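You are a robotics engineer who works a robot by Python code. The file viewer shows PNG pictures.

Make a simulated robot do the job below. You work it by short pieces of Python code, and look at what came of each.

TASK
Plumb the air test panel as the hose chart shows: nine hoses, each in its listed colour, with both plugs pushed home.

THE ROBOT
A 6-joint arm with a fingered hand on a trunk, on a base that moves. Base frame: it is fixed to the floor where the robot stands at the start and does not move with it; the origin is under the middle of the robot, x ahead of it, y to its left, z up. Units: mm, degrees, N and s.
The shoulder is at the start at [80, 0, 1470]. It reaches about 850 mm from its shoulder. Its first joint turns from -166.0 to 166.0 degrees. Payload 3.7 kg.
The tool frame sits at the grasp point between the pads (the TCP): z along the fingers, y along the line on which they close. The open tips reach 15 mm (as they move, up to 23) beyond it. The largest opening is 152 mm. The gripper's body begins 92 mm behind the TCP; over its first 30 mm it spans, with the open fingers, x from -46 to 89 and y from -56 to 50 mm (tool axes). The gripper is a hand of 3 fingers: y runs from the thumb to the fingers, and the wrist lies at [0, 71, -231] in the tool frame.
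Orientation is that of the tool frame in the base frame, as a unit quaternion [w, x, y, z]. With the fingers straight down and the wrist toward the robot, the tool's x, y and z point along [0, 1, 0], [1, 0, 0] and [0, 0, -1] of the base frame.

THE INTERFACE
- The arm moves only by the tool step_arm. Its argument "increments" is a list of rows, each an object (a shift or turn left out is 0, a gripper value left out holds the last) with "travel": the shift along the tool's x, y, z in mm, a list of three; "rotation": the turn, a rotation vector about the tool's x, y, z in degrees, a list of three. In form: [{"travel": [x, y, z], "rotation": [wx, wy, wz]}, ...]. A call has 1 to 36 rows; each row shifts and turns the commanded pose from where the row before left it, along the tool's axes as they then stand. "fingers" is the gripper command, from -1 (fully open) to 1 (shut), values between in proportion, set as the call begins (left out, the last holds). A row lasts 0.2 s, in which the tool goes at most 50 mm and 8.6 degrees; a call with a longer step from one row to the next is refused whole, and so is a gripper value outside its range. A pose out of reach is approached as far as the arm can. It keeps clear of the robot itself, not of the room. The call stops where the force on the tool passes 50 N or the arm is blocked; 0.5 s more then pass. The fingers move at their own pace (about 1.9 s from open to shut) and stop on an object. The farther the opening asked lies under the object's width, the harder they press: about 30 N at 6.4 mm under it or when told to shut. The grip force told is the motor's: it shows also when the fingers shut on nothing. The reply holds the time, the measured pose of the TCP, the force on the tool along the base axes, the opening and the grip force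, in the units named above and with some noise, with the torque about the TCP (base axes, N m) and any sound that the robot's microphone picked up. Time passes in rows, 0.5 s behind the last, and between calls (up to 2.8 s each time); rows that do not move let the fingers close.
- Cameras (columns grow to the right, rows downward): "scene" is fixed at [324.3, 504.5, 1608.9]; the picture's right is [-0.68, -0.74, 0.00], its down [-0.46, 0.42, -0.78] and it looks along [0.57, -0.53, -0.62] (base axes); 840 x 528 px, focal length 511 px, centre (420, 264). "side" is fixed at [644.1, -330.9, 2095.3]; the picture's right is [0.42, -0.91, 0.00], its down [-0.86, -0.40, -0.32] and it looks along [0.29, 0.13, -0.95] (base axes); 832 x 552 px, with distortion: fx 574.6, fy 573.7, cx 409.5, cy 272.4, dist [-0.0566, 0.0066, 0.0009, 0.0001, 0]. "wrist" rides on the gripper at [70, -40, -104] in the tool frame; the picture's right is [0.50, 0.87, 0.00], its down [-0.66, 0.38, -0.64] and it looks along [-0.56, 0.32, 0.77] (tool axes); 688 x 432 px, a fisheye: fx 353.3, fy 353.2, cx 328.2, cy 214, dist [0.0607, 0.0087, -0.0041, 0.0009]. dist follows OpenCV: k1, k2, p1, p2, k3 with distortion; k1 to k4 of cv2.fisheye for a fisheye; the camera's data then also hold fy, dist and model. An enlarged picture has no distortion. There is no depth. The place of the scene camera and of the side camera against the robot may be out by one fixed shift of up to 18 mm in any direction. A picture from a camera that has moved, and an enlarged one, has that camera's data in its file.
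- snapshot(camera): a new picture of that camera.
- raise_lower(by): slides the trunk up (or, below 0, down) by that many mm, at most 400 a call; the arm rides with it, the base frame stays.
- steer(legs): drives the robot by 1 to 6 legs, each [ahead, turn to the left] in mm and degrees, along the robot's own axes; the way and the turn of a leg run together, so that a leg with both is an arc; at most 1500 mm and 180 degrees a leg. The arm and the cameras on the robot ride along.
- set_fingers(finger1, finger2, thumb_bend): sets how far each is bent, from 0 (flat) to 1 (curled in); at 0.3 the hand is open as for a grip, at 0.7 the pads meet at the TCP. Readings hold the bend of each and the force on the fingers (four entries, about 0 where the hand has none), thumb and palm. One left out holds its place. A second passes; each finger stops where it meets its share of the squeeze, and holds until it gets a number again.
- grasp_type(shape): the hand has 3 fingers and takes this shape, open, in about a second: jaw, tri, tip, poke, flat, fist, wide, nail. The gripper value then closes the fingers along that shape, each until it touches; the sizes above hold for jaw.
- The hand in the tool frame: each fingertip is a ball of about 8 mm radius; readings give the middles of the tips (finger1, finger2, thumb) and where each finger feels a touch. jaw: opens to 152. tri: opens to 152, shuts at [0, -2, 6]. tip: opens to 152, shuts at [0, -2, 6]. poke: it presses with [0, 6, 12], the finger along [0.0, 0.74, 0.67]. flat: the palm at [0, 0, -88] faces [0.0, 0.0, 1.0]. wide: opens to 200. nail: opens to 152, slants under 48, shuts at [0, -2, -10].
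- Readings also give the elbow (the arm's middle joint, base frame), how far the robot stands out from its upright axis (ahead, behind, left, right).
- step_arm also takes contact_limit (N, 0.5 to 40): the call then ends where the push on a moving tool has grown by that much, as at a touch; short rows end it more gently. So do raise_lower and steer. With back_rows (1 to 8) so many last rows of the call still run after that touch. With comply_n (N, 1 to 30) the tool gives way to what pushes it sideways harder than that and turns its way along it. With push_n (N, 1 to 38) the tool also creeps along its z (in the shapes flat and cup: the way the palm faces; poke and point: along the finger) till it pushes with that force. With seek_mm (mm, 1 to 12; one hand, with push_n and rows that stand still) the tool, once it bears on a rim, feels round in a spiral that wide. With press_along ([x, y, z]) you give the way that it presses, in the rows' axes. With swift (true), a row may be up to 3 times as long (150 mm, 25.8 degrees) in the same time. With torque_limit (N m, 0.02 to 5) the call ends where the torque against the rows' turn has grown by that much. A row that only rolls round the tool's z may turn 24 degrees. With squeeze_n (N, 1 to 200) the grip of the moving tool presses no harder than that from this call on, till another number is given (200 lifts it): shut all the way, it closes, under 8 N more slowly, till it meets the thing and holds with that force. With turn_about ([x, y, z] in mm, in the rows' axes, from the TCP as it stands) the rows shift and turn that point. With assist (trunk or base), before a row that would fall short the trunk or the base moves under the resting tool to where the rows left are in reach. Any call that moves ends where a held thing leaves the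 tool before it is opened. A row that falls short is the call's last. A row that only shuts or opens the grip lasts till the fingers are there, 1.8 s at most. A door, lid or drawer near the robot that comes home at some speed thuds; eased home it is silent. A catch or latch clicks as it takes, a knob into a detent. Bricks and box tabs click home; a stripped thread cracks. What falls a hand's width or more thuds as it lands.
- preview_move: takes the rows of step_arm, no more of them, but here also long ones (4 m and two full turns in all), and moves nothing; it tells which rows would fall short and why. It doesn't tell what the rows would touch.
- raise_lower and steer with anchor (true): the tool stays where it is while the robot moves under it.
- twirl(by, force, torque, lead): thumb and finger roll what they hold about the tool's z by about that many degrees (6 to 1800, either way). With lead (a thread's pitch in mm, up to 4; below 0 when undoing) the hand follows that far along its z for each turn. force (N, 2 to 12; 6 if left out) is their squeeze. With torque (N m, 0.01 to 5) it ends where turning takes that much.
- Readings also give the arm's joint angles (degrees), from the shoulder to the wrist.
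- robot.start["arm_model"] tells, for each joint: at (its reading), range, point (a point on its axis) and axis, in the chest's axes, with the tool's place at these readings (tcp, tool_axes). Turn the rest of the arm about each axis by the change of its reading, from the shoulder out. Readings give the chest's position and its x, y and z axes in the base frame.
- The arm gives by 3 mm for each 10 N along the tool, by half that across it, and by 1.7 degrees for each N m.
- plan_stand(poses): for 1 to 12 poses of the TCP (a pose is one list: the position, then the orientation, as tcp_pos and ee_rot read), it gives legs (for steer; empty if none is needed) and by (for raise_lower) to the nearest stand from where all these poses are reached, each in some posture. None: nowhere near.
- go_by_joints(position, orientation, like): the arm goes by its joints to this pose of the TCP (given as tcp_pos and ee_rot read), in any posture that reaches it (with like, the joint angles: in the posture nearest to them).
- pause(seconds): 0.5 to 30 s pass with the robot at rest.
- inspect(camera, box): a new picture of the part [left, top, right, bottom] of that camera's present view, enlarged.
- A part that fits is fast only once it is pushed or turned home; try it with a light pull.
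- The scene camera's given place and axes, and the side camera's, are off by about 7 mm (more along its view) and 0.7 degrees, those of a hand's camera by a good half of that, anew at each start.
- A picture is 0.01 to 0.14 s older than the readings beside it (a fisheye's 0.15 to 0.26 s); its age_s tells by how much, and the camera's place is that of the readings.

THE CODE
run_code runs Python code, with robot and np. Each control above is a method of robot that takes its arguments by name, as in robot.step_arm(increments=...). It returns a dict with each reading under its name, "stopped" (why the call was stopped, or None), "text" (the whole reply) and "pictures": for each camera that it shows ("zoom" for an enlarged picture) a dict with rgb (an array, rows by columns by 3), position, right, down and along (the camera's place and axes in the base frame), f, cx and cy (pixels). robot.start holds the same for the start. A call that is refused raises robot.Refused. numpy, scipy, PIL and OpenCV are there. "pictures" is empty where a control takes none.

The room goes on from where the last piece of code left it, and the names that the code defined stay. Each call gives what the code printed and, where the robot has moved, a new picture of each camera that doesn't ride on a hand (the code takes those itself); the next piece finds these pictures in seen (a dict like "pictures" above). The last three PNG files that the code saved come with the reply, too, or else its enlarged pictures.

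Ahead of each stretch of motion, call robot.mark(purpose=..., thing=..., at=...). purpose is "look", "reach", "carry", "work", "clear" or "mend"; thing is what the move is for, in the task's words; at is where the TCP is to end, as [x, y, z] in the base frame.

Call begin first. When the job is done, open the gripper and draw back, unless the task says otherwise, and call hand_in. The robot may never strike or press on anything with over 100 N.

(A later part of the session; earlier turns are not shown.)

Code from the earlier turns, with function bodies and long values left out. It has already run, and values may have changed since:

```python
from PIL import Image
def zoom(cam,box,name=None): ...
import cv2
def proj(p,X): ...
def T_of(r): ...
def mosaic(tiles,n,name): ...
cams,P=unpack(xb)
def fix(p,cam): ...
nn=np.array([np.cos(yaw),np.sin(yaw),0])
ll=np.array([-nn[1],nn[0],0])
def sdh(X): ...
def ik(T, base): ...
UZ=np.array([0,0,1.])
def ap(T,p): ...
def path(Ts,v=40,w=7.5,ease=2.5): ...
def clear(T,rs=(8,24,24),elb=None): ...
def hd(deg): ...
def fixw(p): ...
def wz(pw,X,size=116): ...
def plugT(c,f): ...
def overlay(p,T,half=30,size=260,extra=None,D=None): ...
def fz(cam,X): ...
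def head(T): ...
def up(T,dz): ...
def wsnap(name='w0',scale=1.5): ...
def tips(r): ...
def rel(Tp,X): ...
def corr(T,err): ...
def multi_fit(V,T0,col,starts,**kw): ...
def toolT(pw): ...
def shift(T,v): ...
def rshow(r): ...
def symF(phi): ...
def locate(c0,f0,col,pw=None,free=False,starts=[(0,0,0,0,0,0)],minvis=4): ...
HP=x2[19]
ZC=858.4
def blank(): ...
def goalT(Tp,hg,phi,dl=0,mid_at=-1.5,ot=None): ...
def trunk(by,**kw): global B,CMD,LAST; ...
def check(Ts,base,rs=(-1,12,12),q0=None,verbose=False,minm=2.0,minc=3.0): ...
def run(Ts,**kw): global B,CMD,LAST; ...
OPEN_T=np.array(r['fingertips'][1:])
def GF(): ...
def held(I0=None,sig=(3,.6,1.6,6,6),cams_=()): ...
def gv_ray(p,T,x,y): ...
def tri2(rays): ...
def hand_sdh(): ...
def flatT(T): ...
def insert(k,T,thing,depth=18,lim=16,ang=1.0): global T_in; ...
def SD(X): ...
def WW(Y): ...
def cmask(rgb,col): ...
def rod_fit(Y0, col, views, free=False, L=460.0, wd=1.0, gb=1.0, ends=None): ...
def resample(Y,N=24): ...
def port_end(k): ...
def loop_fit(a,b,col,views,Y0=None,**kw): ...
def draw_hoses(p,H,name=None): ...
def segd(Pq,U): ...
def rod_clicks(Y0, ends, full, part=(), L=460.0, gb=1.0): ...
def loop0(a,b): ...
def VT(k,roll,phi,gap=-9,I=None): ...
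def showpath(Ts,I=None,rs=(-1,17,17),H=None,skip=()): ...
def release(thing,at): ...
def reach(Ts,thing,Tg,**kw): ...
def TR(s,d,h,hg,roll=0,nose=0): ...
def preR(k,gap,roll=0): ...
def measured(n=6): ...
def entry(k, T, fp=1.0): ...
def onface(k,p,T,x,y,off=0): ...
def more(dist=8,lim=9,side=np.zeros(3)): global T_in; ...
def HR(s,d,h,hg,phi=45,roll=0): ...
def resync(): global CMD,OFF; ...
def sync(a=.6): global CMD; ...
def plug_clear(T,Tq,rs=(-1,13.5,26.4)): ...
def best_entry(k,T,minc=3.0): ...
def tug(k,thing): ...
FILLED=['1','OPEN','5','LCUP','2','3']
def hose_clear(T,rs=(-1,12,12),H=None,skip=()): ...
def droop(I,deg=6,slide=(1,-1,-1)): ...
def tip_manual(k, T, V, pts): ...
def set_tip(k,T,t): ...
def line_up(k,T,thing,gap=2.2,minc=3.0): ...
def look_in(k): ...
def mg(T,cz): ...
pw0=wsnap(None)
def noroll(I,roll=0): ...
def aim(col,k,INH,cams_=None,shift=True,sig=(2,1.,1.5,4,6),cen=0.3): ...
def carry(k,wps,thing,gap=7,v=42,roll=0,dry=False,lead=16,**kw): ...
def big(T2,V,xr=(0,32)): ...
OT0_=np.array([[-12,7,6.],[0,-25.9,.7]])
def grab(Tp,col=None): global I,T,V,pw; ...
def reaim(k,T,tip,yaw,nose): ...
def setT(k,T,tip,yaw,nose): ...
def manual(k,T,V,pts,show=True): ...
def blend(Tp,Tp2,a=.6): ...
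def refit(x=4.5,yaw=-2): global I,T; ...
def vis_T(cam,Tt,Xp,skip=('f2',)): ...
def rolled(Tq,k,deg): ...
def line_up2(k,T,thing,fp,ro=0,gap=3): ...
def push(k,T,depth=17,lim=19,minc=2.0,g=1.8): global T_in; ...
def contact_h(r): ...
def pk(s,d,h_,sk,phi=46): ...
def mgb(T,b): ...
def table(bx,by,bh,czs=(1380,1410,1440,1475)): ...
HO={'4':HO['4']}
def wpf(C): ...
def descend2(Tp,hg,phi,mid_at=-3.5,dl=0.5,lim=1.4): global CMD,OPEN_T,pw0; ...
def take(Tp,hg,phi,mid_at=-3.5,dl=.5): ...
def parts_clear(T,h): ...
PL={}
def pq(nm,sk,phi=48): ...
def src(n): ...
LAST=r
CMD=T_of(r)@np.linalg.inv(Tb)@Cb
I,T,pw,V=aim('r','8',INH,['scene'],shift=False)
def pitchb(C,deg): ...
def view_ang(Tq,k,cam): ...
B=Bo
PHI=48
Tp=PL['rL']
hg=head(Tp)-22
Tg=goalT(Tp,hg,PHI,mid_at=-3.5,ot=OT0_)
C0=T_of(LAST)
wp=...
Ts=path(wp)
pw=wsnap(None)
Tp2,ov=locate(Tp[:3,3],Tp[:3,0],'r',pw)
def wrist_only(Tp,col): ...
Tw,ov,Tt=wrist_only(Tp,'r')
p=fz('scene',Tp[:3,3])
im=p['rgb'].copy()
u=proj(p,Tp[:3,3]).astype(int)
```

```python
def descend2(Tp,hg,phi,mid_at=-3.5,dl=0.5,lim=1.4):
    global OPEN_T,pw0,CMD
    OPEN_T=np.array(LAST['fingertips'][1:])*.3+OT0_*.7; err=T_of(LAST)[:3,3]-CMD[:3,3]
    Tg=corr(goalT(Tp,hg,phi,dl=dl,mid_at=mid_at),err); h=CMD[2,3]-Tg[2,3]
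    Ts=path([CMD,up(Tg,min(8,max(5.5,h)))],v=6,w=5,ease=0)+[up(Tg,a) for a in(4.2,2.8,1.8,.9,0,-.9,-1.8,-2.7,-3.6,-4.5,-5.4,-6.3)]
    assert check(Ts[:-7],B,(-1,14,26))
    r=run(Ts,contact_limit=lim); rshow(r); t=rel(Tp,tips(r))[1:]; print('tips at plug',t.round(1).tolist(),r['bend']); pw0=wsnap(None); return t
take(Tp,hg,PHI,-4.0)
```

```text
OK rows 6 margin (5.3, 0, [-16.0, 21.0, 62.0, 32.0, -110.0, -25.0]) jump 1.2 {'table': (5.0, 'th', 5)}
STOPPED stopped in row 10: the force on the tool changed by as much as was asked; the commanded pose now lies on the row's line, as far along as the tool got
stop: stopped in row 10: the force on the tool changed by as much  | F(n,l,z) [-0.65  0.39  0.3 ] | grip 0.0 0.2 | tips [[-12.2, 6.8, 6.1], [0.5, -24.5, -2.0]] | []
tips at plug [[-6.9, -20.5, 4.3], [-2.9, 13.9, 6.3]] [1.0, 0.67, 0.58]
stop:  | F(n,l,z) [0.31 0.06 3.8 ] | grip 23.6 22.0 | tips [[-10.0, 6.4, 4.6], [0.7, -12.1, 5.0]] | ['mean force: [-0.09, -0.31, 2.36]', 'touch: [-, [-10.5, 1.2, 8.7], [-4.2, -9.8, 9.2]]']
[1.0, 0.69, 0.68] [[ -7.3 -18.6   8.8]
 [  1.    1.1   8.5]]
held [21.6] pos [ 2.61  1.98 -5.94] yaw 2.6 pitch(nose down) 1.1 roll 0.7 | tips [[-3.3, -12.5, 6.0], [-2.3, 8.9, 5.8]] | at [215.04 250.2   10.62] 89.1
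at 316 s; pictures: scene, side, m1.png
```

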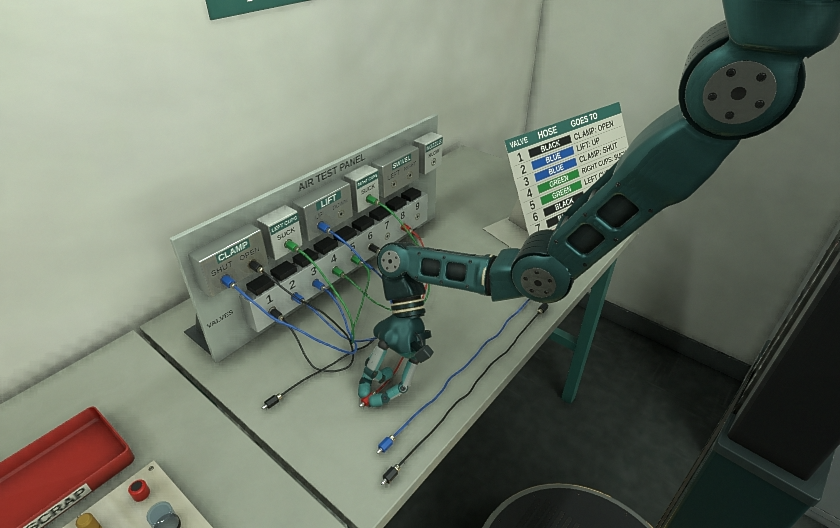

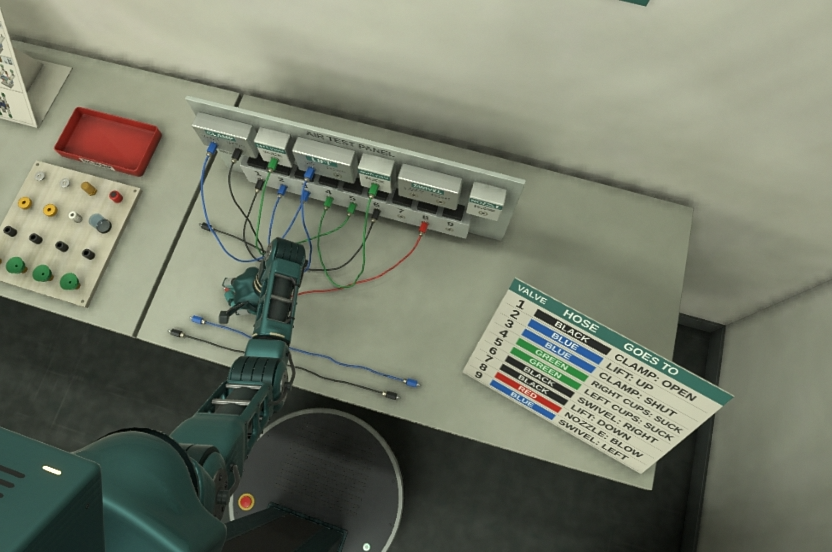

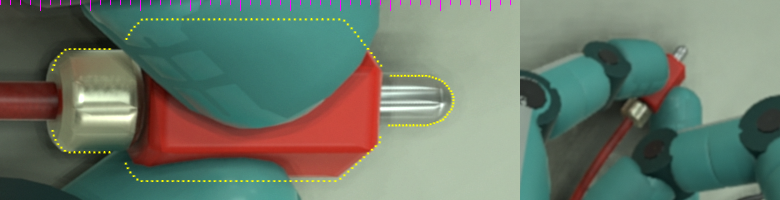

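```python
INH=droop(I,7,(1,-1,-1))
Bo=B; Co=CMD.copy(); B=(Bo[0],Bo[1],Bo[2],Bo[3]+40); CMD=up(Co,40)
wps=[TR(160,246,72,76,-18),TR(40,225,115,52,-34),TR(-105,170,160,24,-38),TR(-235,95,192,6,-36)]
Ts=carry('BLOW',wps,'red hose plug to NOZZLE BLOW',roll=-34,dry=True)
B=Bo; CMD=Co
```

```text
OK rows 20 margin (6.8, 1, [-16.0, 16.0, 71.0, 30.0, -108.0, -22.0]) jump 11.7 {'upper': (23.4, 'f1', 19)}
[216. 250.  48.] 89 m 7 ((45.7, 'f2'), 'table') {}
[206. 249.  52.] 86 m 6 ((50.5, 'f2'), 'table') {}
[190. 248.  59.] 83 m 7 ((55.5, 'th'), 'table') {}
[171. 247.  67.] 78 m 9 ((61.1, 'th'), 'table') {}
[147. 245.  77.] 73 m 11 ((68.3, 'th'), 'table') {}
[121. 241.  87.] 68 m 13 ((76.0, 'th'), 'table') {}
[ 92. 236.  97.] 62 m 13 ((83.7, 'th'), 'table') {}
[ 60. 230. 108.] 56 m 10 ((90.4, 'th'), 'table') {}
[ 25. 221. 120.] 49 m 9 ((98.9, 'th'), 'table') {}
[ -9. 210. 131.] 42 m 9 ((108.4, 'th'), 'table') {}
[-44. 197. 142.] 35 m 11 ((118.3, 'th'), 'table') {}
[-79. 182. 153.] 28 m 15 ((128.7, 'th'), 'table') {}
[-114.  166.  163.] 23 m 15 ((138.7, 'th'), 'table') {}
[-149.  149.  172.] 17 m 14 ((142.6, 'f2'), 'upper') {}
[-184.  131.  180.] 13 m 13 ((124.8, 'f2'), 'upper') {}
[-216.  110.  188.] 8 m 13 ((104.3, 'f2'), 'upper') {}
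[-247.   86.  194.] 4 m 14 ((80.7, 'f2'), 'upper') {}
[-275.   59.  200.] 1 m 17 ((54.2, 'f1'), 'upper') {}
[-281.   36.  200.] 0 m 20 ((31.3, 'f1'), 'upper') {}
[-281.   28.  200.] 0 m 21 ((23.4, 'f1'), 'upper') {}
[-281.   12.  200.] 0 m 23 ((7.4, 'f1'), 'upper') {}
at 316 s; pictures: none.png
```

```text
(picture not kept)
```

```python
robot.mark(purpose='carry',thing='red hose plug to NOZZLE BLOW',at=[float(a) for a in preR('BLOW',7,-34)[:3,3]])
r=trunk(40); rshow(r); print(B); assert r['finger forces'][1]>13
carry('BLOW',wps,'red hose plug to NOZZLE BLOW',roll=-34)
I,T,pw,V=aim('r','BLOW',INH,['side'])
```

```text
stop:  | F(n,l,z) [-0.14  0.42  0.4 ] | grip 19.1 18.9 | tips [[-10.0, 6.4, 4.6], [0.7, -12.1, 5.0]] | ['touch: [-, [-9.0, 1.2, 9.7], [-4.0, -10.4, 9.9]]']
(415.9, -118.7, np.float64(5.675816252942677), 1472.0)
OK rows 20 margin (6.6, 1, [-15.0, 16.0, 71.0, 30.0, -108.0, -22.0]) jump 11.6 {'upper': (23.4, 'f1', 19)}
stop:  | F(n,l,z) [-0.06 -0.4   0.1 ] | grip 19.5 19.9 | tips [[-10.0, 6.4, 4.6], [0.7, -12.1, 5.0]] | ['touch: [-, [-9.8, 0.5, 9.8], [-4.1, -10.4, 10.9]]']
 port off [0.07 0.1 ]; port off [-0.06  0.06];['side']
   [21.2, 17.4] to port: pos [-31.27  -1.13  -1.21] yaw 0.3 pitch(nose down) -3.7 r TIP [-10.32  -1.01   0.16]
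   [21.2, 16.9] to port: pos [-31.27  -0.9   -1.09] yaw -0.3 pitch(nose down) -3.4 r TIP [-10.31  -1.     0.14]
 in pinch pos [ 4.41  0.07 -9.44] yaw 0.7 pitch(nose down) -9.5
at 321 s; pictures: scene, side, m1.png
```

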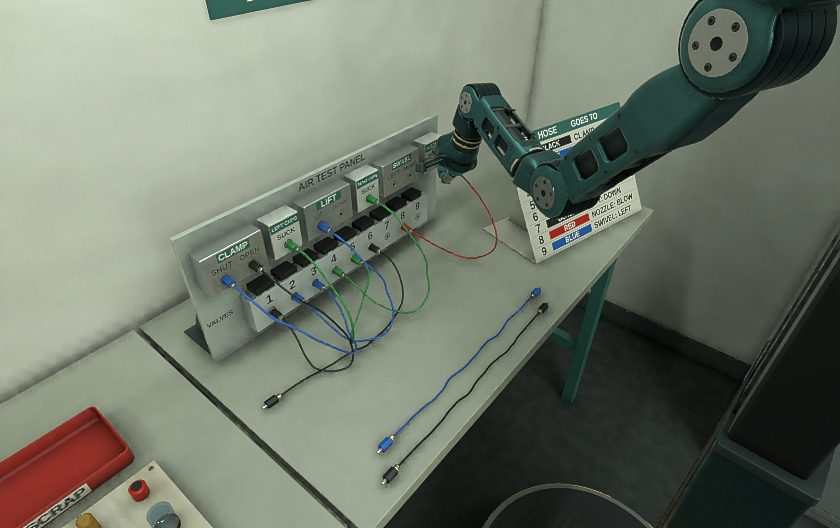

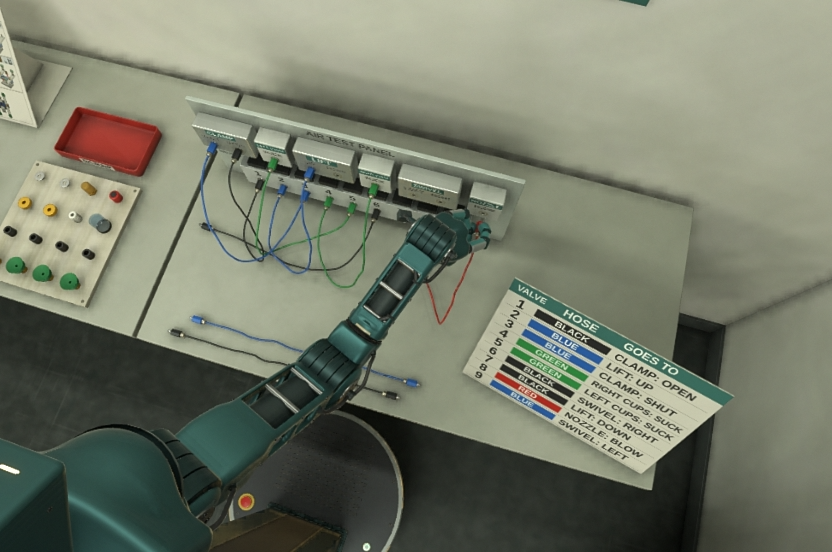

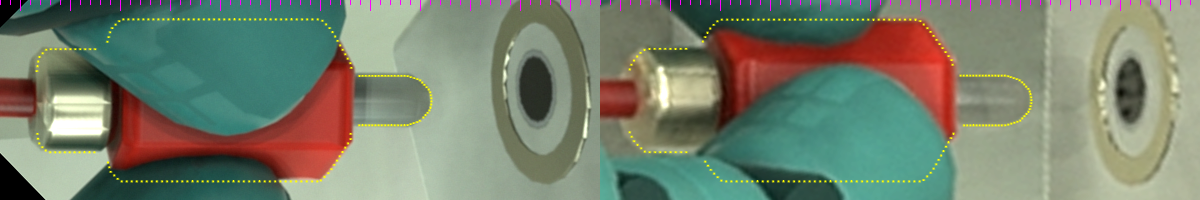

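```python
INH=I; line_up('BLOW',T,'the red plug',gap=3); I,T,pw,V=aim('r','BLOW',INH,['side'])
```

```text
pitch err 3.2 yaw err 1.9 side shift 0.5
fp 0.6 ((3.2, 'f1'), 'upper') margin 19.7 {}
stop:  | F(n,l,z) [-0.3   0.04  0.3 ] | grip 19.3 19.8 | tips [[-10.0, 6.4, 4.6], [0.7, -12.1, 5.0]] | ['touch: [-, [-9.4, 0.9, 9.6], [-4.1, -10.3, 10.0]]']
 port off [-0.14  0.05]; port off [-0.05  0.02];['side']
   [18.4, 17.0] to port: pos [-22.39  -0.51   0.31] yaw -0.1 pitch(nose down) -0.9 r TIP [-1.39 -0.55  0.65]
   [19.8, 17.0] to port: pos [-23.48  -0.62   0.24] yaw 0.1 pitch(nose down) -1.3 r TIP [-2.49 -0.57  0.74]
 in pinch pos [ 4.12  0.21 -8.74] yaw 0.2 pitch(nose down) -8.9
at 322 s; pictures: scene, side, m1.png
```

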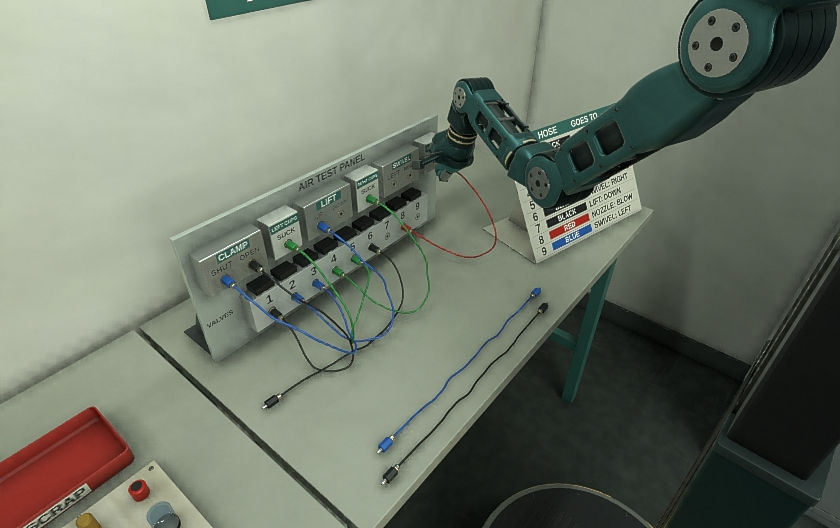

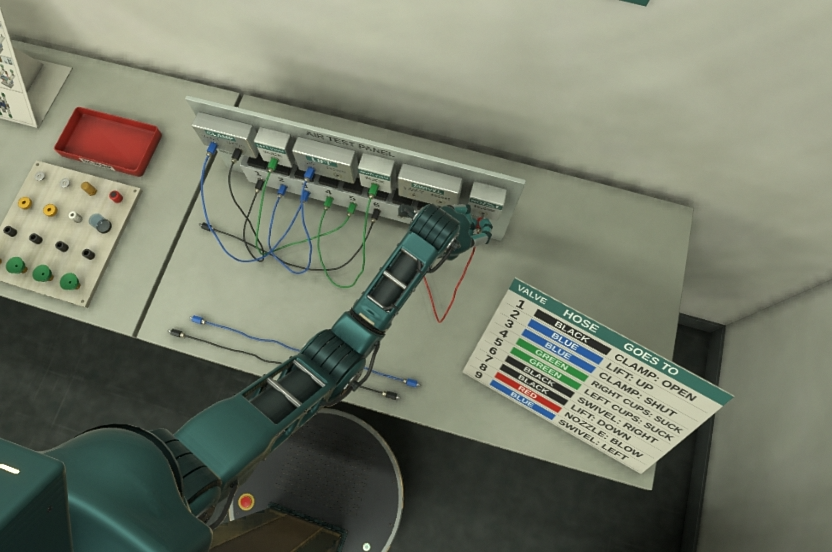

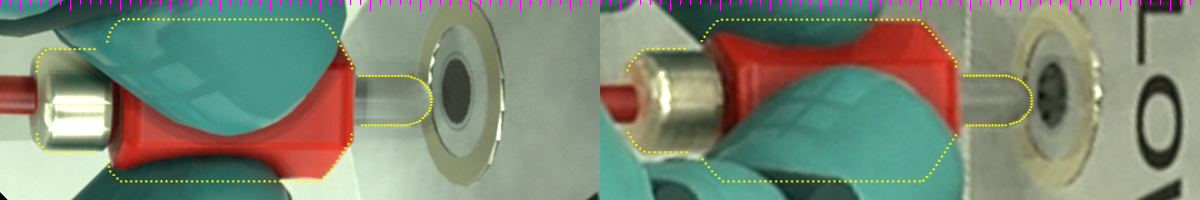

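```python
ok=push('BLOW',T,depth=17,lim=19,minc=3.0); print(ok); look_in('BLOW')
```

```text
pitch err 1.2 yaw err 0.6 side shift 0.5
fp 0 ((3.0, 'f1'), 'upper') margin 19.4 {}
stop:  | F(n,l,z) [-8.89 -0.76 -1.1 ] | grip 19.1 19.4 | tips [[-10.0, 6.4, 4.6], [0.7, -12.1, 5.0]] | ['touch: [-, [-10.2, 1.0, 10.2], [-4.2, -10.4, 10.9]]', 'heard: snap']
f1 force 0.0 tip depth by TCP 10.1
True
at 325 s; pictures: scene, side, m1.png
```

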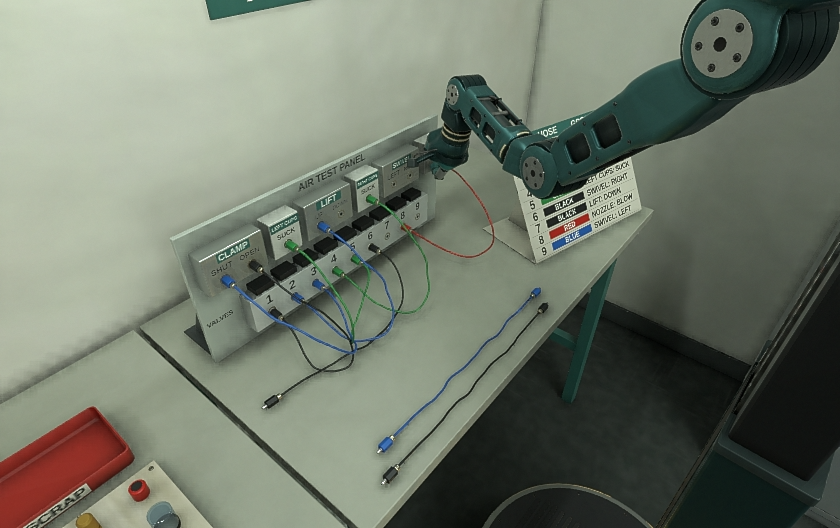

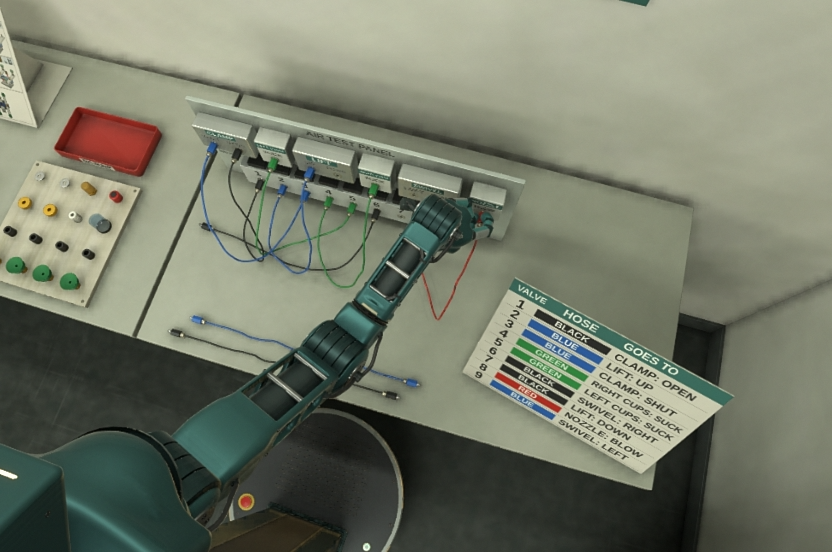

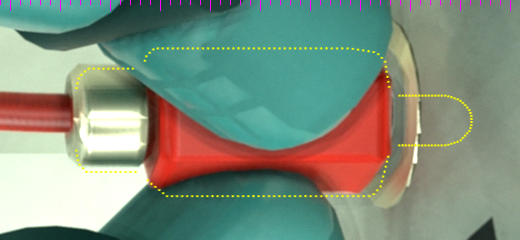

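```python
ok=tug('BLOW','the red plug'); rshow(LAST); FILLED.append('BLOW')
pa=fix(zoom('scene',[380,130,540,290]),'scene'); pb=fix(zoom('side',[380,190,540,350]),'side')
print(pa['rgb'].shape,pb['rgb'].shape)
Y0,en=loop0('8','BLOW')
Image.fromarray(np.hstack([draw_hoses(pa,[Y0])[:528],draw_hoses(pb,[Y0])[:528]])).save('m1.png')
```

```text
pull 2.9 N, moved -0.5 []
holds True
stop:  | F(n,l,z) [ 3.88 -0.45 -0.9 ] | grip 20.9 20.4 | tips [[-10.0, 6.4, 4.6], [0.7, -12.1, 5.0]] | ['mean force: [2.98, -0.5, -0.22]', 'touch: [-, [-9.6, 1.3, 9.5], [-4.0, -9.5, 11.2]]']
(528, 840, 3) (550, 832, 3)
at 326 s; pictures: scene, side, m1.png
```

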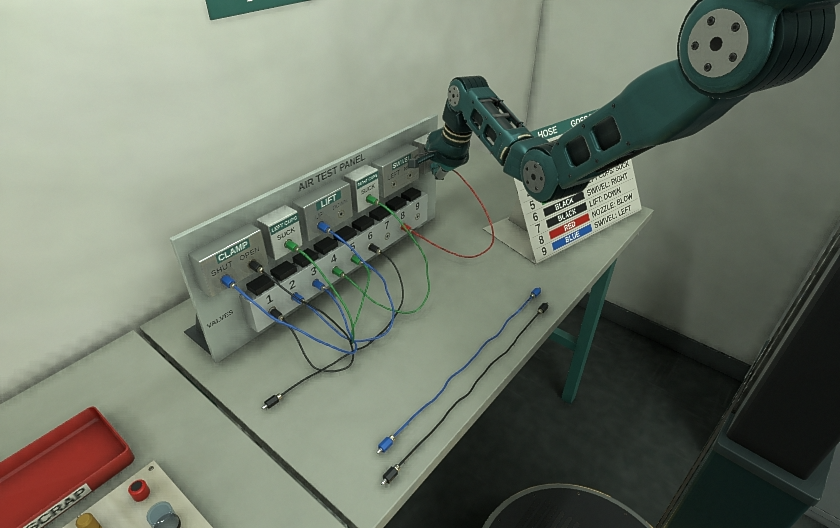

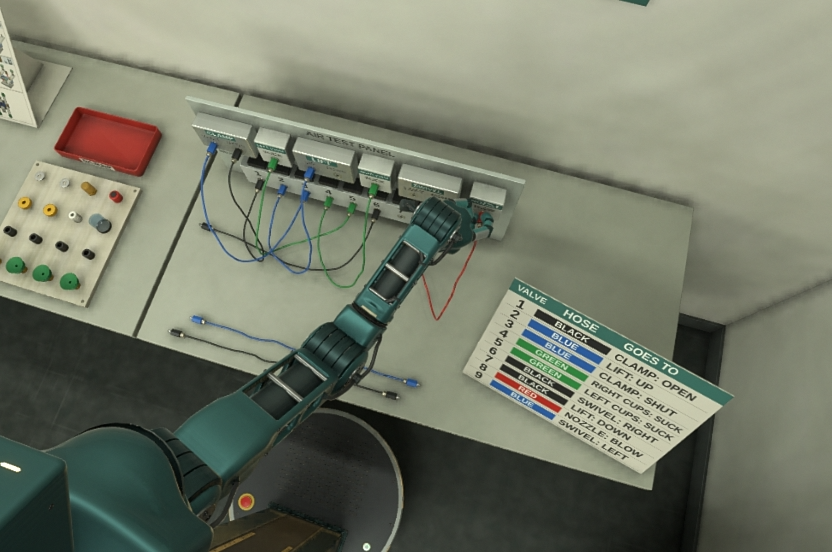

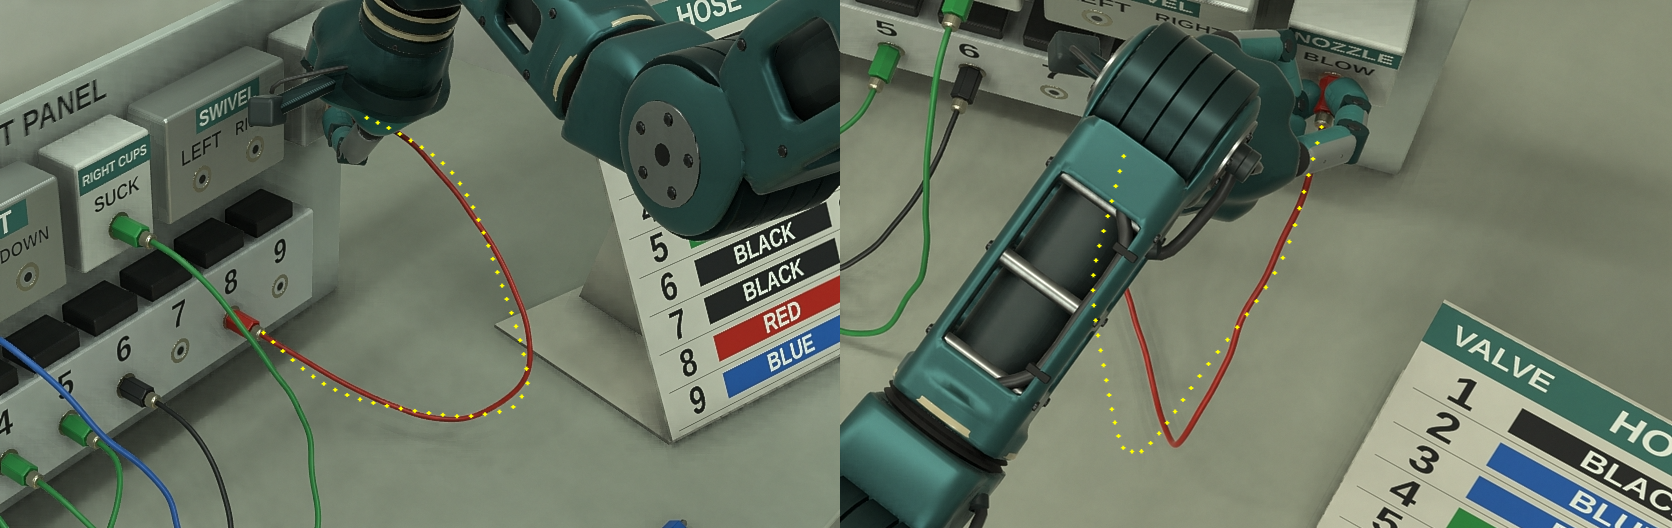

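```python
HO['8']=rod_clicks(Y0,en,[(pa,[(262,332),(300,360),(350,390),(400,411),(450,419),(495,409),(522,385),(530,345),(522,300),(500,250),(470,205),(435,165),(402,135),(366,118)])],[(pb,[(288,292),(300,335),(312,375),(325,420),(337,445),(352,425),(375,380),(392,350),(400,322),(425,280),(450,230),(470,180)])])
print(HO['8'].round(0).tolist())
Tb_,ov=locate(PL['b1R'][:3,3],PL['b1R'][:3,0],'b'); PL['b1R']=flatT(Tb_)
Tk_,ov2=locate(PL['k1R'][:3,3],PL['k1R'][:3,0],'k'); PL['k1R']=flatT(Tk_); mosaic(ov+ov2,4,'m1')
Tp=PL['b1R']
for ph in(45,48):
 for sk in(-20,-25,-30,-35):
  for ma in(-3.5,-2):
    Tg=goalT(Tp,head(Tp)+sk,ph,mid_at=ma,ot=OT0_); print(ph,sk,ma,ik(Tg,B)[0][0].round(0),mg(Tg,B[3]),plug_clear(Tg,PL['k1R']))
for ro in(-35,-28,-20,-12,-5,0,10):
    Tq=preR('9',-9,ro)
    if not ik(Tq,B): print(ro,None); continue
    c=clear(Tq,(-1,12,12),ik(Tq,B)[0][2]); print(ro,mg(Tq,B[3]),sorted((v,n) for n,v in c.items())[:2],{n:v for n,v in hose_clear(Tq).items() if v[0]<20},vis_T('side',preR('9',3,ro),P['9']-3*nn))
```

```text
[[-165.0, 30.0, 75.0], [-167.0, 49.0, 68.0], [-171.0, 66.0, 60.0], [-178.0, 83.0, 50.0], [-187.0, 99.0, 41.0], [-196.0, 114.0, 33.0], [-207.0, 130.0, 27.0], [-217.0, 147.0, 25.0], [-227.0, 164.0, 27.0], [-236.0, 181.0, 34.0], [-243.0, 194.0, 48.0], [-248.0, 200.0, 66.0], [-251.0, 200.0, 86.0], [-254.0, 195.0, 105.0], [-258.0, 186.0, 122.0], [-261.0, 174.0, 138.0], [-264.0, 159.0, 151.0], [-267.0, 143.0, 163.0], [-271.0, 125.0, 172.0], [-276.0, 107.0, 180.0], [-279.0, 89.0, 187.0], [-282.0, 70.0, 193.0], [-282.0, 50.0, 198.0], [-281.0, 30.0, 200.0]]
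plug at [-230.74  334.89    6.82] heading -89.6 roll,pitch [5.91 2.3 ] ['side', 'scene'] [107, 73] [0.1, 0.18]
plug at [-196.35  372.13    6.45] heading -89.4 roll,pitch [10.03  0.57] ['side', 'scene'] [112, 79] [0.17, 0.08]
45 -20 -3.5 [  9.  -8.  89. -30. -52. 157.] 12 (-5.0, 'f2')
45 -20 -2 [  9.  -8.  89. -29. -52. 156.] 12 (-5.0, 'f2')
45 -25 -3.5 [  8.  -6.  87. -32. -55. 163.] 9 (-3.4, 'f2')
45 -25 -2 [  8.  -6.  87. -32. -55. 162.] 9 (-3.4, 'f2')
45 -30 -3.5 [  8.  -4.  85. -35. -58. 168.] 3 (-1.5, 'f2')
45 -30 -2 [  8.  -3.  85. -34. -58. 168.] 4 (-1.5, 'f2')
45 -35 -3.5 [  7.  -1.  83. -36. -61. 173.] -1 (0.6, 'f2')
45 -35 -2 [  8.  -1.  83. -36. -61. 173.] 0 (0.6, 'f2')
48 -20 -3.5 [  7.  -7.  87. -34. -53. 160.] 11 (-5.2, 'f2')
48 -20 -2 [  7.  -7.  87. -34. -53. 160.] 11 (-5.2, 'f2')
48 -25 -3.5 [  6.  -5.  85. -37. -56. 166.] 6 (-3.5, 'f2')
48 -25 -2 [  6.  -5.  85. -37. -56. 166.] 6 (-3.5, 'f2')
48 -30 -3.5 [  6.  -3.  83. -38. -59. 171.] 1 (-1.6, 'f2')
48 -30 -2 [  6.  -2.  83. -38. -59. 171.] 1 (-1.6, 'f2')
48 -35 -3.5 [  6.  -0.  80. -40. -62. 175.] -3 (0.6, 'f2')
48 -35 -2 [  6.  -0.  80. -40. -62. 175.] -3 (0.6, 'f2')
-35 36 [((5.9, 'f1'), 'manif'), ((6.6, 'f1'), 'solen')] {'8': (-7, 'th', 26), 'P8': (7, 'th')} (24.9, 'th')
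-28 35 [((6.5, 'f2'), 'manif'), ((6.6, 'f1'), 'solen')] {'8': (-2, 'th', 20), 'P8': (6, 'th')} (20.6, 'f1')
-20 30 [((6.5, 'f2'), 'manif'), ((6.6, 'f1'), 'solen')] {'8': (4, 'th', 13), 'P8': (7, 'th')} (-0.5, 'wrist')
-12 22 [((6.5, 'f2'), 'manif'), ((6.7, 'f1'), 'solen')] {'8': (10, 'th', 13), 'P8': (9, 'th')} (-8.8, 'wrist')
-5 None
0 None
10 None
at 326 s; pictures: m1.png
```

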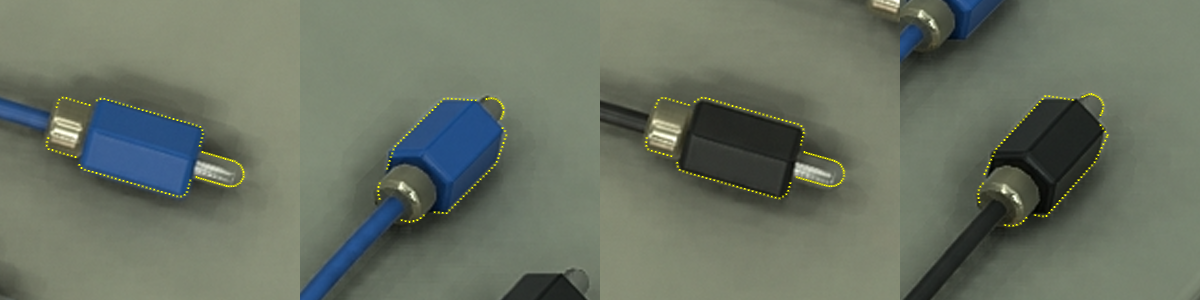

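```python
C0=T_of(LAST); Tq=C0@symF(PHI); u=Tq[:3,2]; print(sdh(Tq[:3,3]),head(Tq))
Tp=PL['b1R']; hg=head(Tp)-26; PHn=46
Tg=goalT(Tp,hg,PHn,dl=2.0,mid_at=-3.5,ot=OT0_); print(plug_clear(Tg,PL['k1R']))
wp=[C0,shift(C0,u*13-nn*8),HR(-245,85,228,-10,48,-32),HR(-215,185,200,-45,48,-22),HR(-212,265,125,-85,47,-8),HR(-224,320,55,-110,46,0),up(Tg,14)]
Ts=path(wp); showpath(Ts); check(Ts,B,(-1,17,17))
```

```text
[-277.24   15.02  206.99] -3.859687173187739
(-1.3, 'f2')
[-273.   18.  213.] -4 m 19 ((7.0, 'f1'), 'upper') {'8': (14, 'f2', 460), 'PBLOW': (5, 'f2')}
[-263.   35.  223.] -4 m 15 ((27.2, 'f1'), 'upper') {}
[-250.   71.  228.] -8 m 13 ((64.4, 'f2'), 'upper') {}
[-239.  104.  227.] -14 m 13 ((95.0, 'f1'), 'upper') {}
[-231.  126.  222.] -21 m 14 ((102.7, 'f2'), 'chart') {}
[-226.  144.  216.] -28 m 14 ((108.8, 'f2'), 'chart') {}
[-220.  162.  210.] -35 m 15 ((115.9, 'f2'), 'chart') {}
[-216.  178.  203.] -42 m 17 ((120.4, 'f2'), 'chart') {}
[-213.  195.  195.] -49 m 19 ((123.9, 'f2'), 'chart') {}
[-212.  209.  184.] -56 m 23 ((126.4, 'f2'), 'chart') {}
[-211.  222.  172.] -63 m 23 ((128.2, 'f2'), 'chart') {}
[-211.  235.  159.] -70 m 21 ((129.4, 'f2'), 'chart') {}
[-211.  248.  145.] -77 m 20 ((130.2, 'f2'), 'chart') {}
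[-212.  261.  129.] -83 m 18 ((118.1, 'th'), 'table') {}
[-213.  276.  113.] -90 m 17 ((102.9, 'th'), 'table') {}
[-216.  290.   96.] -97 m 16 ((87.0, 'f2'), 'table') {}
[-220.  304.   77.] -104 m 15 ((67.5, 'f2'), 'table') {}
[-225.  323.   51.] -111 m 14 ((41.6, 'f2'), 'table') {}
[-227.  335.   32.] -115 m 10 ((22.2, 'f2'), 'table') {}
[-227.  339.   25.] -116 m 9 ((15.6, 'f2'), 'table') {}
OK rows 20 margin (9.1, 19, [7.0, -5.0, 90.0, -33.0, -59.0, 163.0]) jump 14.0 {'upper': (7.0, 'f1', 0), 'table': (15.6, 'f2', 19)}
at 326 s; pictures: none, as the robot has not moved
```

```python
release('the red plug in BLOW',wp[2]); sync(); print(LAST['bend'])
wp[0]=CMD; wp[1]=shift(CMD,u*13-nn*8); Ts=path(wp); PHI=PHn
reach(Ts+Ts[-1:],'blue hose, right plug',Tg); print(LAST['bend']); resync()
Tw,ov,Tt=wrist_only(Tp,'b'); Image.fromarray(ov).save('m1.png')
for nm_,TT in(('read',T_of(LAST)),('cam',Tt),('cmd',CMD)):
    X=ap(TT,np.array(LAST['fingertips'][1:])); print(nm_,rel(Tp,X).round(1).tolist(),rel(Tw,X).round(1).tolist())
```

```text
stop:  | F(n,l,z) [-0.62 -0.11 -0.4 ] | grip 0.2 0.0 | tips [[-12.7, 7.0, 6.2], [0.9, -27.0, 0.4]] | ['mean force: [0.81, -0.15, -0.28]']
sync [-2.  -0.6 -0.5] [-0.3 -0.2 -0.3] F [-0.6 -0.2 -0.4]
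[1.0, 0.66, 0.58]
OK rows 21 margin (9.1, 20, [7.0, -5.0, 90.0, -33.0, -59.0, 163.0]) jump 14.1 {'upper': (8.8, 'f1', 0), 'table': (15.6, 'f2', 19)}
stop:  | F(n,l,z) [-0.33 -0.16  0.  ] | grip 0.0 0.0 | tips [[-13.3, 6.5, 5.7], [0.6, -26.7, 0.4]] | []
[1.0, 0.67, 0.58]
offset [-1.   0.3  1.7] [0.1 0.  0. ]
wrist only [-230.76  337.19    7.02] -90.9 tool(cam)-tool(read) [1.7 1.5 2.3] tool(cam)-CMD [2.  2.5 4. ]
read [[-8.9, -16.3, 18.9], [0.4, 18.9, 19.3]] [[-8.6, -14.2, 18.7], [-0.1, 21.2, 19.1]]
cam [[-10.7, -17.8, 21.2], [-1.4, 17.4, 21.6]] [[-10.3, -15.7, 21.0], [-1.8, 19.7, 21.4]]
cmd [[-8.6, -15.2, 17.2], [0.8, 19.9, 17.6]] [[-8.3, -13.1, 17.0], [0.3, 22.2, 17.4]]
at 332 s; pictures: scene, side, m1.png
```

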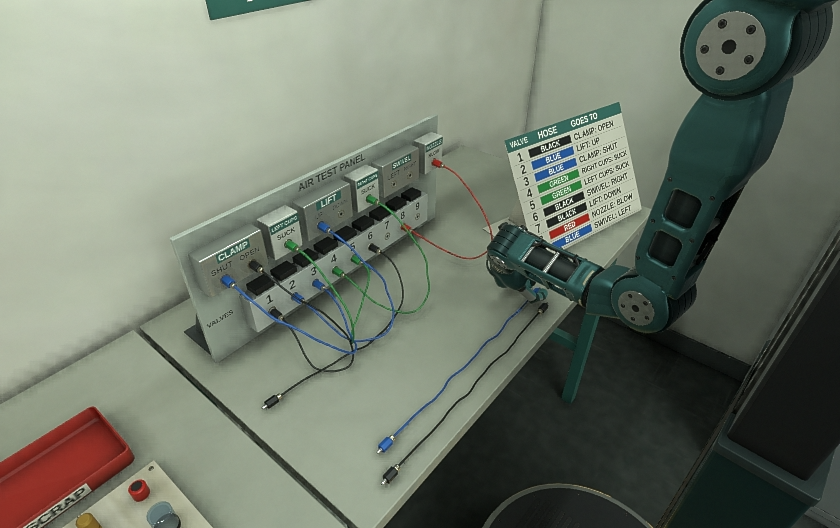

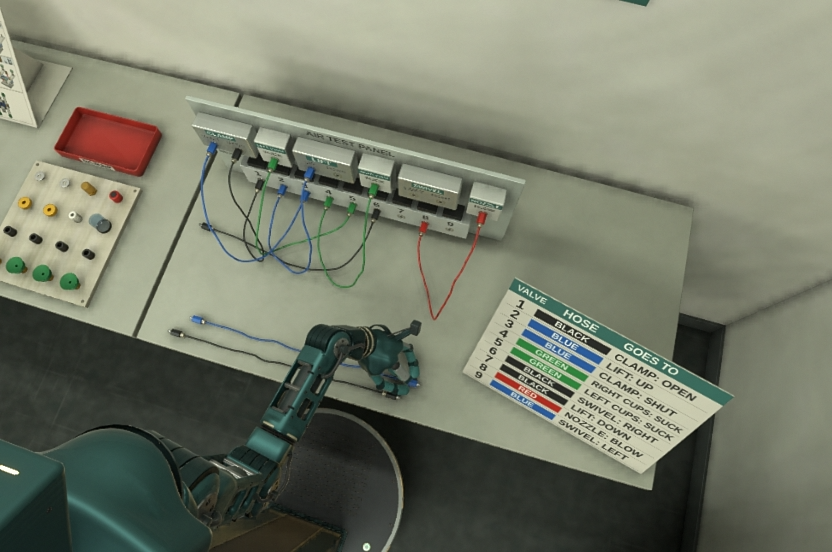

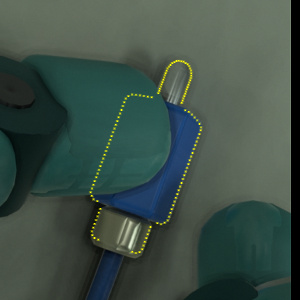

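```python
def take2(Tp,off=np.zeros(3),zfix=None):
    global pw0
    z=ap(T_of(LAST),np.array(LAST['fingertips'][1:]))[:,2].min(); zc_=ap(CMD,np.array(LAST['fingertips'][1:]))[:,2].min()
    Tg=up(shift(CMD,off),ZC-(z+zc_)/2); h=CMD[2,3]-Tg[2,3]
    Ts=path([CMD,up(Tg,min(8,max(5.5,h)))],v=6,w=5,ease=0)+[up(Tg,a) for a in(4.2,2.8,1.8,.9,0,-.9,-1.8,-2.7,-3.6,-4.5,-5.4,-6.3)]
    assert check(Ts[:-7],B,(-1,14,26))
    r=run(Ts,contact_limit=1.4); rshow(r); t=rel(Tp,tips(r))[1:]; print('tips at plug',t.round(1).tolist(),r['bend'],'below goal',round(Tg[2,3]-CMD[2,3],1)); pw0=wsnap(None)
    if LAST['stopped'] and abs(t[0,1]+t[1,1])<9 and t[0,2]<5.6 and LAST['finger forces'][1]<2.2: grab(Tp); return True
    Image.fromarray(pw0['rgb']).save('w0.png'); print('NOT CLOSED'); return False
take2(Tp,hd(head(Tp))*0.7)
```

```text
OK rows 7 margin (6.9, 6, [7.0, -4.0, 85.0, -34.0, -56.0, 165.0]) jump 1.0 {'table': (1.3, 'th', 6)}
STOPPED stopped in row 10: the force on the tool changed by as much as was asked; the commanded pose now lies on the row's line, as far along as the tool got
stop: stopped in row 10: the force on the tool changed by as much  | F(n,l,z) [ 0.03  0.2  -0.1 ] | grip 0.1 0.1 | tips [[-12.6, 7.4, 6.3], [0.1, -23.7, -2.7]] | []
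tips at plug [[-8.5, -16.9, 3.8], [-2.7, 17.3, 6.8]] [1.0, 0.67, 0.57] below goal -1.0
stop:  | F(n,l,z) [1.56 0.29 4.3 ] | grip 23.2 22.4 | tips [[-9.3, 5.2, 5.1], [0.5, -12.2, 5.2]] | ['mean force: [0.15, 0.16, 2.22]', 'touch: [-, [-9.1, 1.3, 8.2], [-4.0, -9.8, 9.2]]']
[1.0, 0.69, 0.68] [[ -5.9 -13.8   6.6]
 [  2.7   4.2   6.4]]
held [18.4] pos [ 2.81  1.63 -6.73] yaw 7.9 pitch(nose down) -1.3 roll 0.5 | tips [[-4.2, -11.1, 6.9], [-1.5, 8.7, 6.7]] | at [-231.43  340.29    9.81] -107.0
at 335 s; pictures: scene, side, m1.png
```

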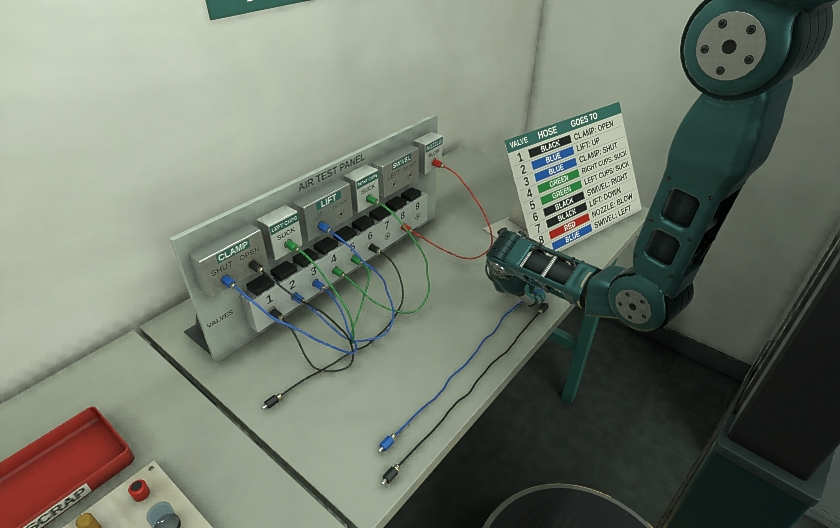

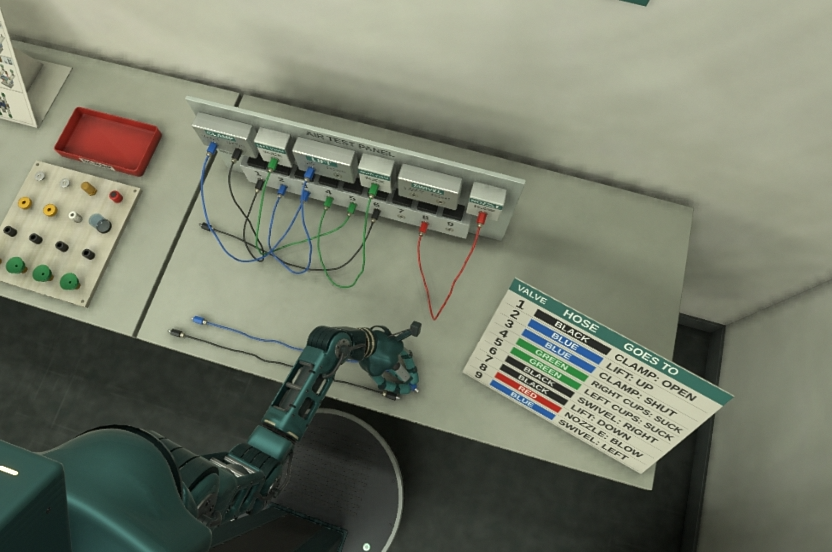

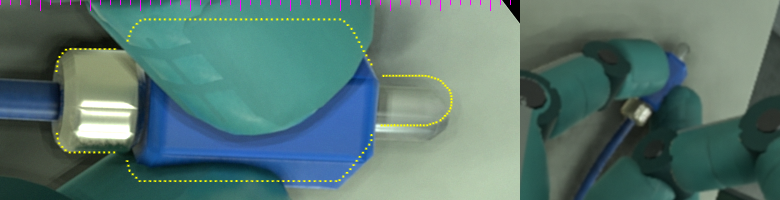

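```python
refit(3,2); INH=droop(I,9,(1.4,-1.2,-1.8))
wps=[shift(CMD,UZ*18),TR(-205,280,68,-92,-4),TR(-180,195,100,-55,-14),TR(-196,112,98,-18,-23)]
Ts=carry('9',wps,'blue hose plug to valve 9',roll=-26,dry=True)
```

```text
held [18.9] pos [ 2.91  0.87 -7.1 ] yaw 3.8 pitch(nose down) 1.8 roll 0.7 | at [-231.2   341.03    9.45] -111.2
OK rows 19 margin (8.3, 0, [7.0, -5.0, 88.0, -34.0, -58.0, 164.0]) jump 10.7 {'manif': (23.9, 'f1', 18), 'solen': (24.5, 'f1', 18), 'table': (12.1, 'f2', 0)}
[-233.  342.   13.] -111 m 8 ((12.1, 'f2'), 'table') {}
[-230.  337.   35.] -110 m 13 ((35.0, 'f2'), 'table') {}
[-220.  315.   51.] -103 m 15 ((51.3, 'f2'), 'table') {}
[-210.  292.   62.] -96 m 16 ((62.6, 'f2'), 'table') {}
[-201.  271.   73.] -89 m 18 ((73.8, 'f2'), 'table') {}
[-194.  253.   82.] -82 m 20 ((83.1, 'f2'), 'table') {}
[-187.  237.   89.] -74 m 22 ((90.2, 'th'), 'table') {}
[-182.  222.   95.] -67 m 23 ((94.9, 'th'), 'table') {}
[-179.  206.   99.] -60 m 25 ((97.7, 'th'), 'table') {}
[-181.  190.  100.] -53 m 26 ((97.5, 'th'), 'table') {}
[-184.  175.  100.] -45 m 28 ((96.2, 'th'), 'table') {}
[-187.  160.  100.] -38 m 29 ((94.9, 'th'), 'table') {}
[-189.  145.   99.] -31 m 31 ((93.4, 'th'), 'table') {}
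[-193.  128.   99.] -24 m 30 ((91.8, 'th'), 'table') {'4': (12, 'cam', 386)}
[-197.  107.   97.] -16 m 30 ((88.2, 'cam'), 'upper') {'4': (5, 'cam', 386)}
[-205.   86.   90.] -9 m 31 ((79.0, 'f1'), 'upper') {'4': (-1, 'cam', 386)}
[-216.   61.   78.] -2 m 35 ((54.9, 'f1'), 'manif') {'4': (5, 'cam', 380), '8': (14, 'th', 46)}
[-221.   36.   75.] 0 m 39 ((31.6, 'f1'), 'manif') {'8': (5, 'th', 33)}
[-221.   28.   75.] 0 m 41 ((23.9, 'f1'), 'manif') {'8': (2, 'th', 26)}
[-221.   12.   75.] 0 m 44 ((8.5, 'f1'), 'solen') {'8': (-3, 'th', 20), 'P8': (5, 'th')}
at 335 s; pictures: m1.png, none.png
```

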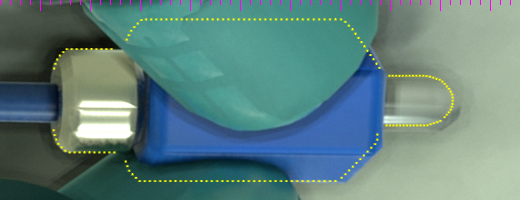

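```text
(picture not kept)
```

```python
wps=[shift(CMD,UZ*18),TR(-210,280,68,-92,-4),TR(-194,195,100,-55,-13),TR(-214,112,97,-18,-21)]
Ts=carry('9',wps,'blue hose plug to valve 9',roll=-25,dry=True)
hc=[min(v[0] for v in hose_clear(t).values()) for t in Ts]; print(hc); assert min(hc)>-1
carry('9',wps,'blue hose plug to valve 9',roll=-25)
I,T,pw,V=aim('b','9',INH,['side'])
```

```text
OK rows 19 margin (8.3, 0, [7.0, -5.0, 88.0, -34.0, -58.0, 164.0]) jump 10.3 {'manif': (24.1, 'f1', 18), 'solen': (24.5, 'f1', 18), 'table': (12.0, 'f2', 0)}
[-233.  342.   13.] -111 m 8 ((12.0, 'f2'), 'table') {}
[-231.  337.   35.] -110 m 13 ((35.0, 'f2'), 'table') {}
[-222.  315.   51.] -103 m 15 ((51.3, 'f2'), 'table') {}
[-214.  292.   62.] -96 m 16 ((62.6, 'f2'), 'table') {}
[-207.  271.   73.] -89 m 18 ((73.7, 'f2'), 'table') {}
[-202.  253.   82.] -82 m 20 ((83.0, 'f2'), 'table') {}
[-197.  237.   89.] -74 m 22 ((90.5, 'th'), 'table') {}
[-194.  222.   95.] -67 m 23 ((95.4, 'th'), 'table') {}
[-193.  206.   99.] -60 m 24 ((98.2, 'th'), 'table') {}
[-195.  190.  100.] -53 m 26 ((98.1, 'th'), 'table') {}
[-199.  174.  100.] -45 m 28 ((96.9, 'th'), 'table') {}
[-203.  160.  100.] -38 m 29 ((95.5, 'th'), 'table') {}
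[-207.  144.   99.] -31 m 31 ((94.0, 'th'), 'table') {}
[-211.  127.   98.] -24 m 30 ((92.2, 'th'), 'table') {}
[-215.  107.   96.] -16 m 30 ((89.1, 'cam'), 'upper') {}
[-217.   86.   89.] -9 m 31 ((79.3, 'f1'), 'solen') {'4': (12, 'cam', 386)}
[-219.   61.   78.] -2 m 35 ((55.3, 'f1'), 'manif') {'4': (10, 'cam', 380)}
[-221.   36.   75.] 0 m 39 ((31.7, 'f1'), 'manif') {'8': (5, 'th', 33)}
[-221.   28.   75.] 0 m 40 ((24.1, 'f1'), 'manif') {'8': (3, 'th', 26)}
[-221.   12.   75.] 0 m 44 ((8.5, 'f1'), 'solen') {'8': (-2, 'th', 20), 'P8': (5, 'th')}
[57, 66, 67, 67, 65, 67, 64, 54, 46, 41, 38, 32, 28, 24, 18, 12, 10, 5, 3]
OK rows 19 margin (8.3, 0, [7.0, -5.0, 88.0, -34.0, -58.0, 164.0]) jump 10.3 {'manif': (24.1, 'f1', 18), 'solen': (24.5, 'f1', 18), 'table': (12.0, 'f2', 0)}
stop:  | F(n,l,z) [ 0.65  0.31 -0.4 ] | grip 20.4 19.6 | tips [[-10.8, 5.8, 4.6], [0.5, -12.2, 5.2]] | ['touch: [-, [-8.2, 1.5, 9.9], [-3.5, -9.6, 10.9]]']
 port off [0.32 1.76]; port off [0.09 0.04];['side']
   [19.2, 18.0] to port: pos [-29.82   0.87   1.61] yaw -2.4 pitch(nose down) -0.5 r TIP [-8.84  0.    1.8 ]
   [19.2, 18.1] to port: pos [-29.81   0.93   1.61] yaw -2.5 pitch(nose down) -0.4 r TIP [-8.83  0.01  1.74]
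 in pinch pos [ 5.64  1.27 -8.55] yaw 4.0 pitch(nose down) -6.6
at 340 s; pictures: scene, side, none.png, m1.png
```

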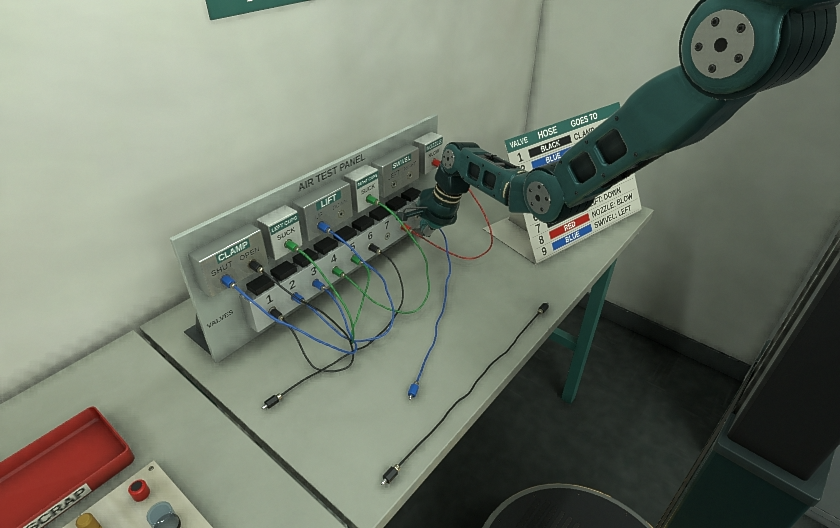

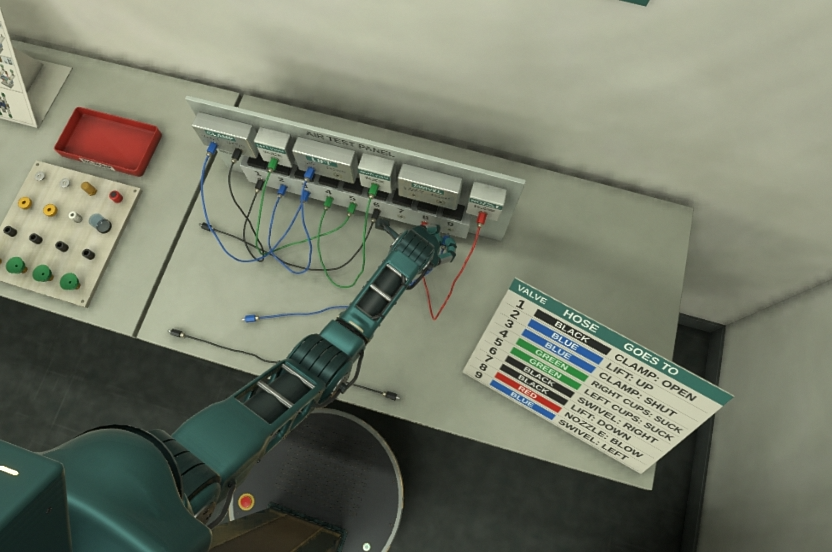

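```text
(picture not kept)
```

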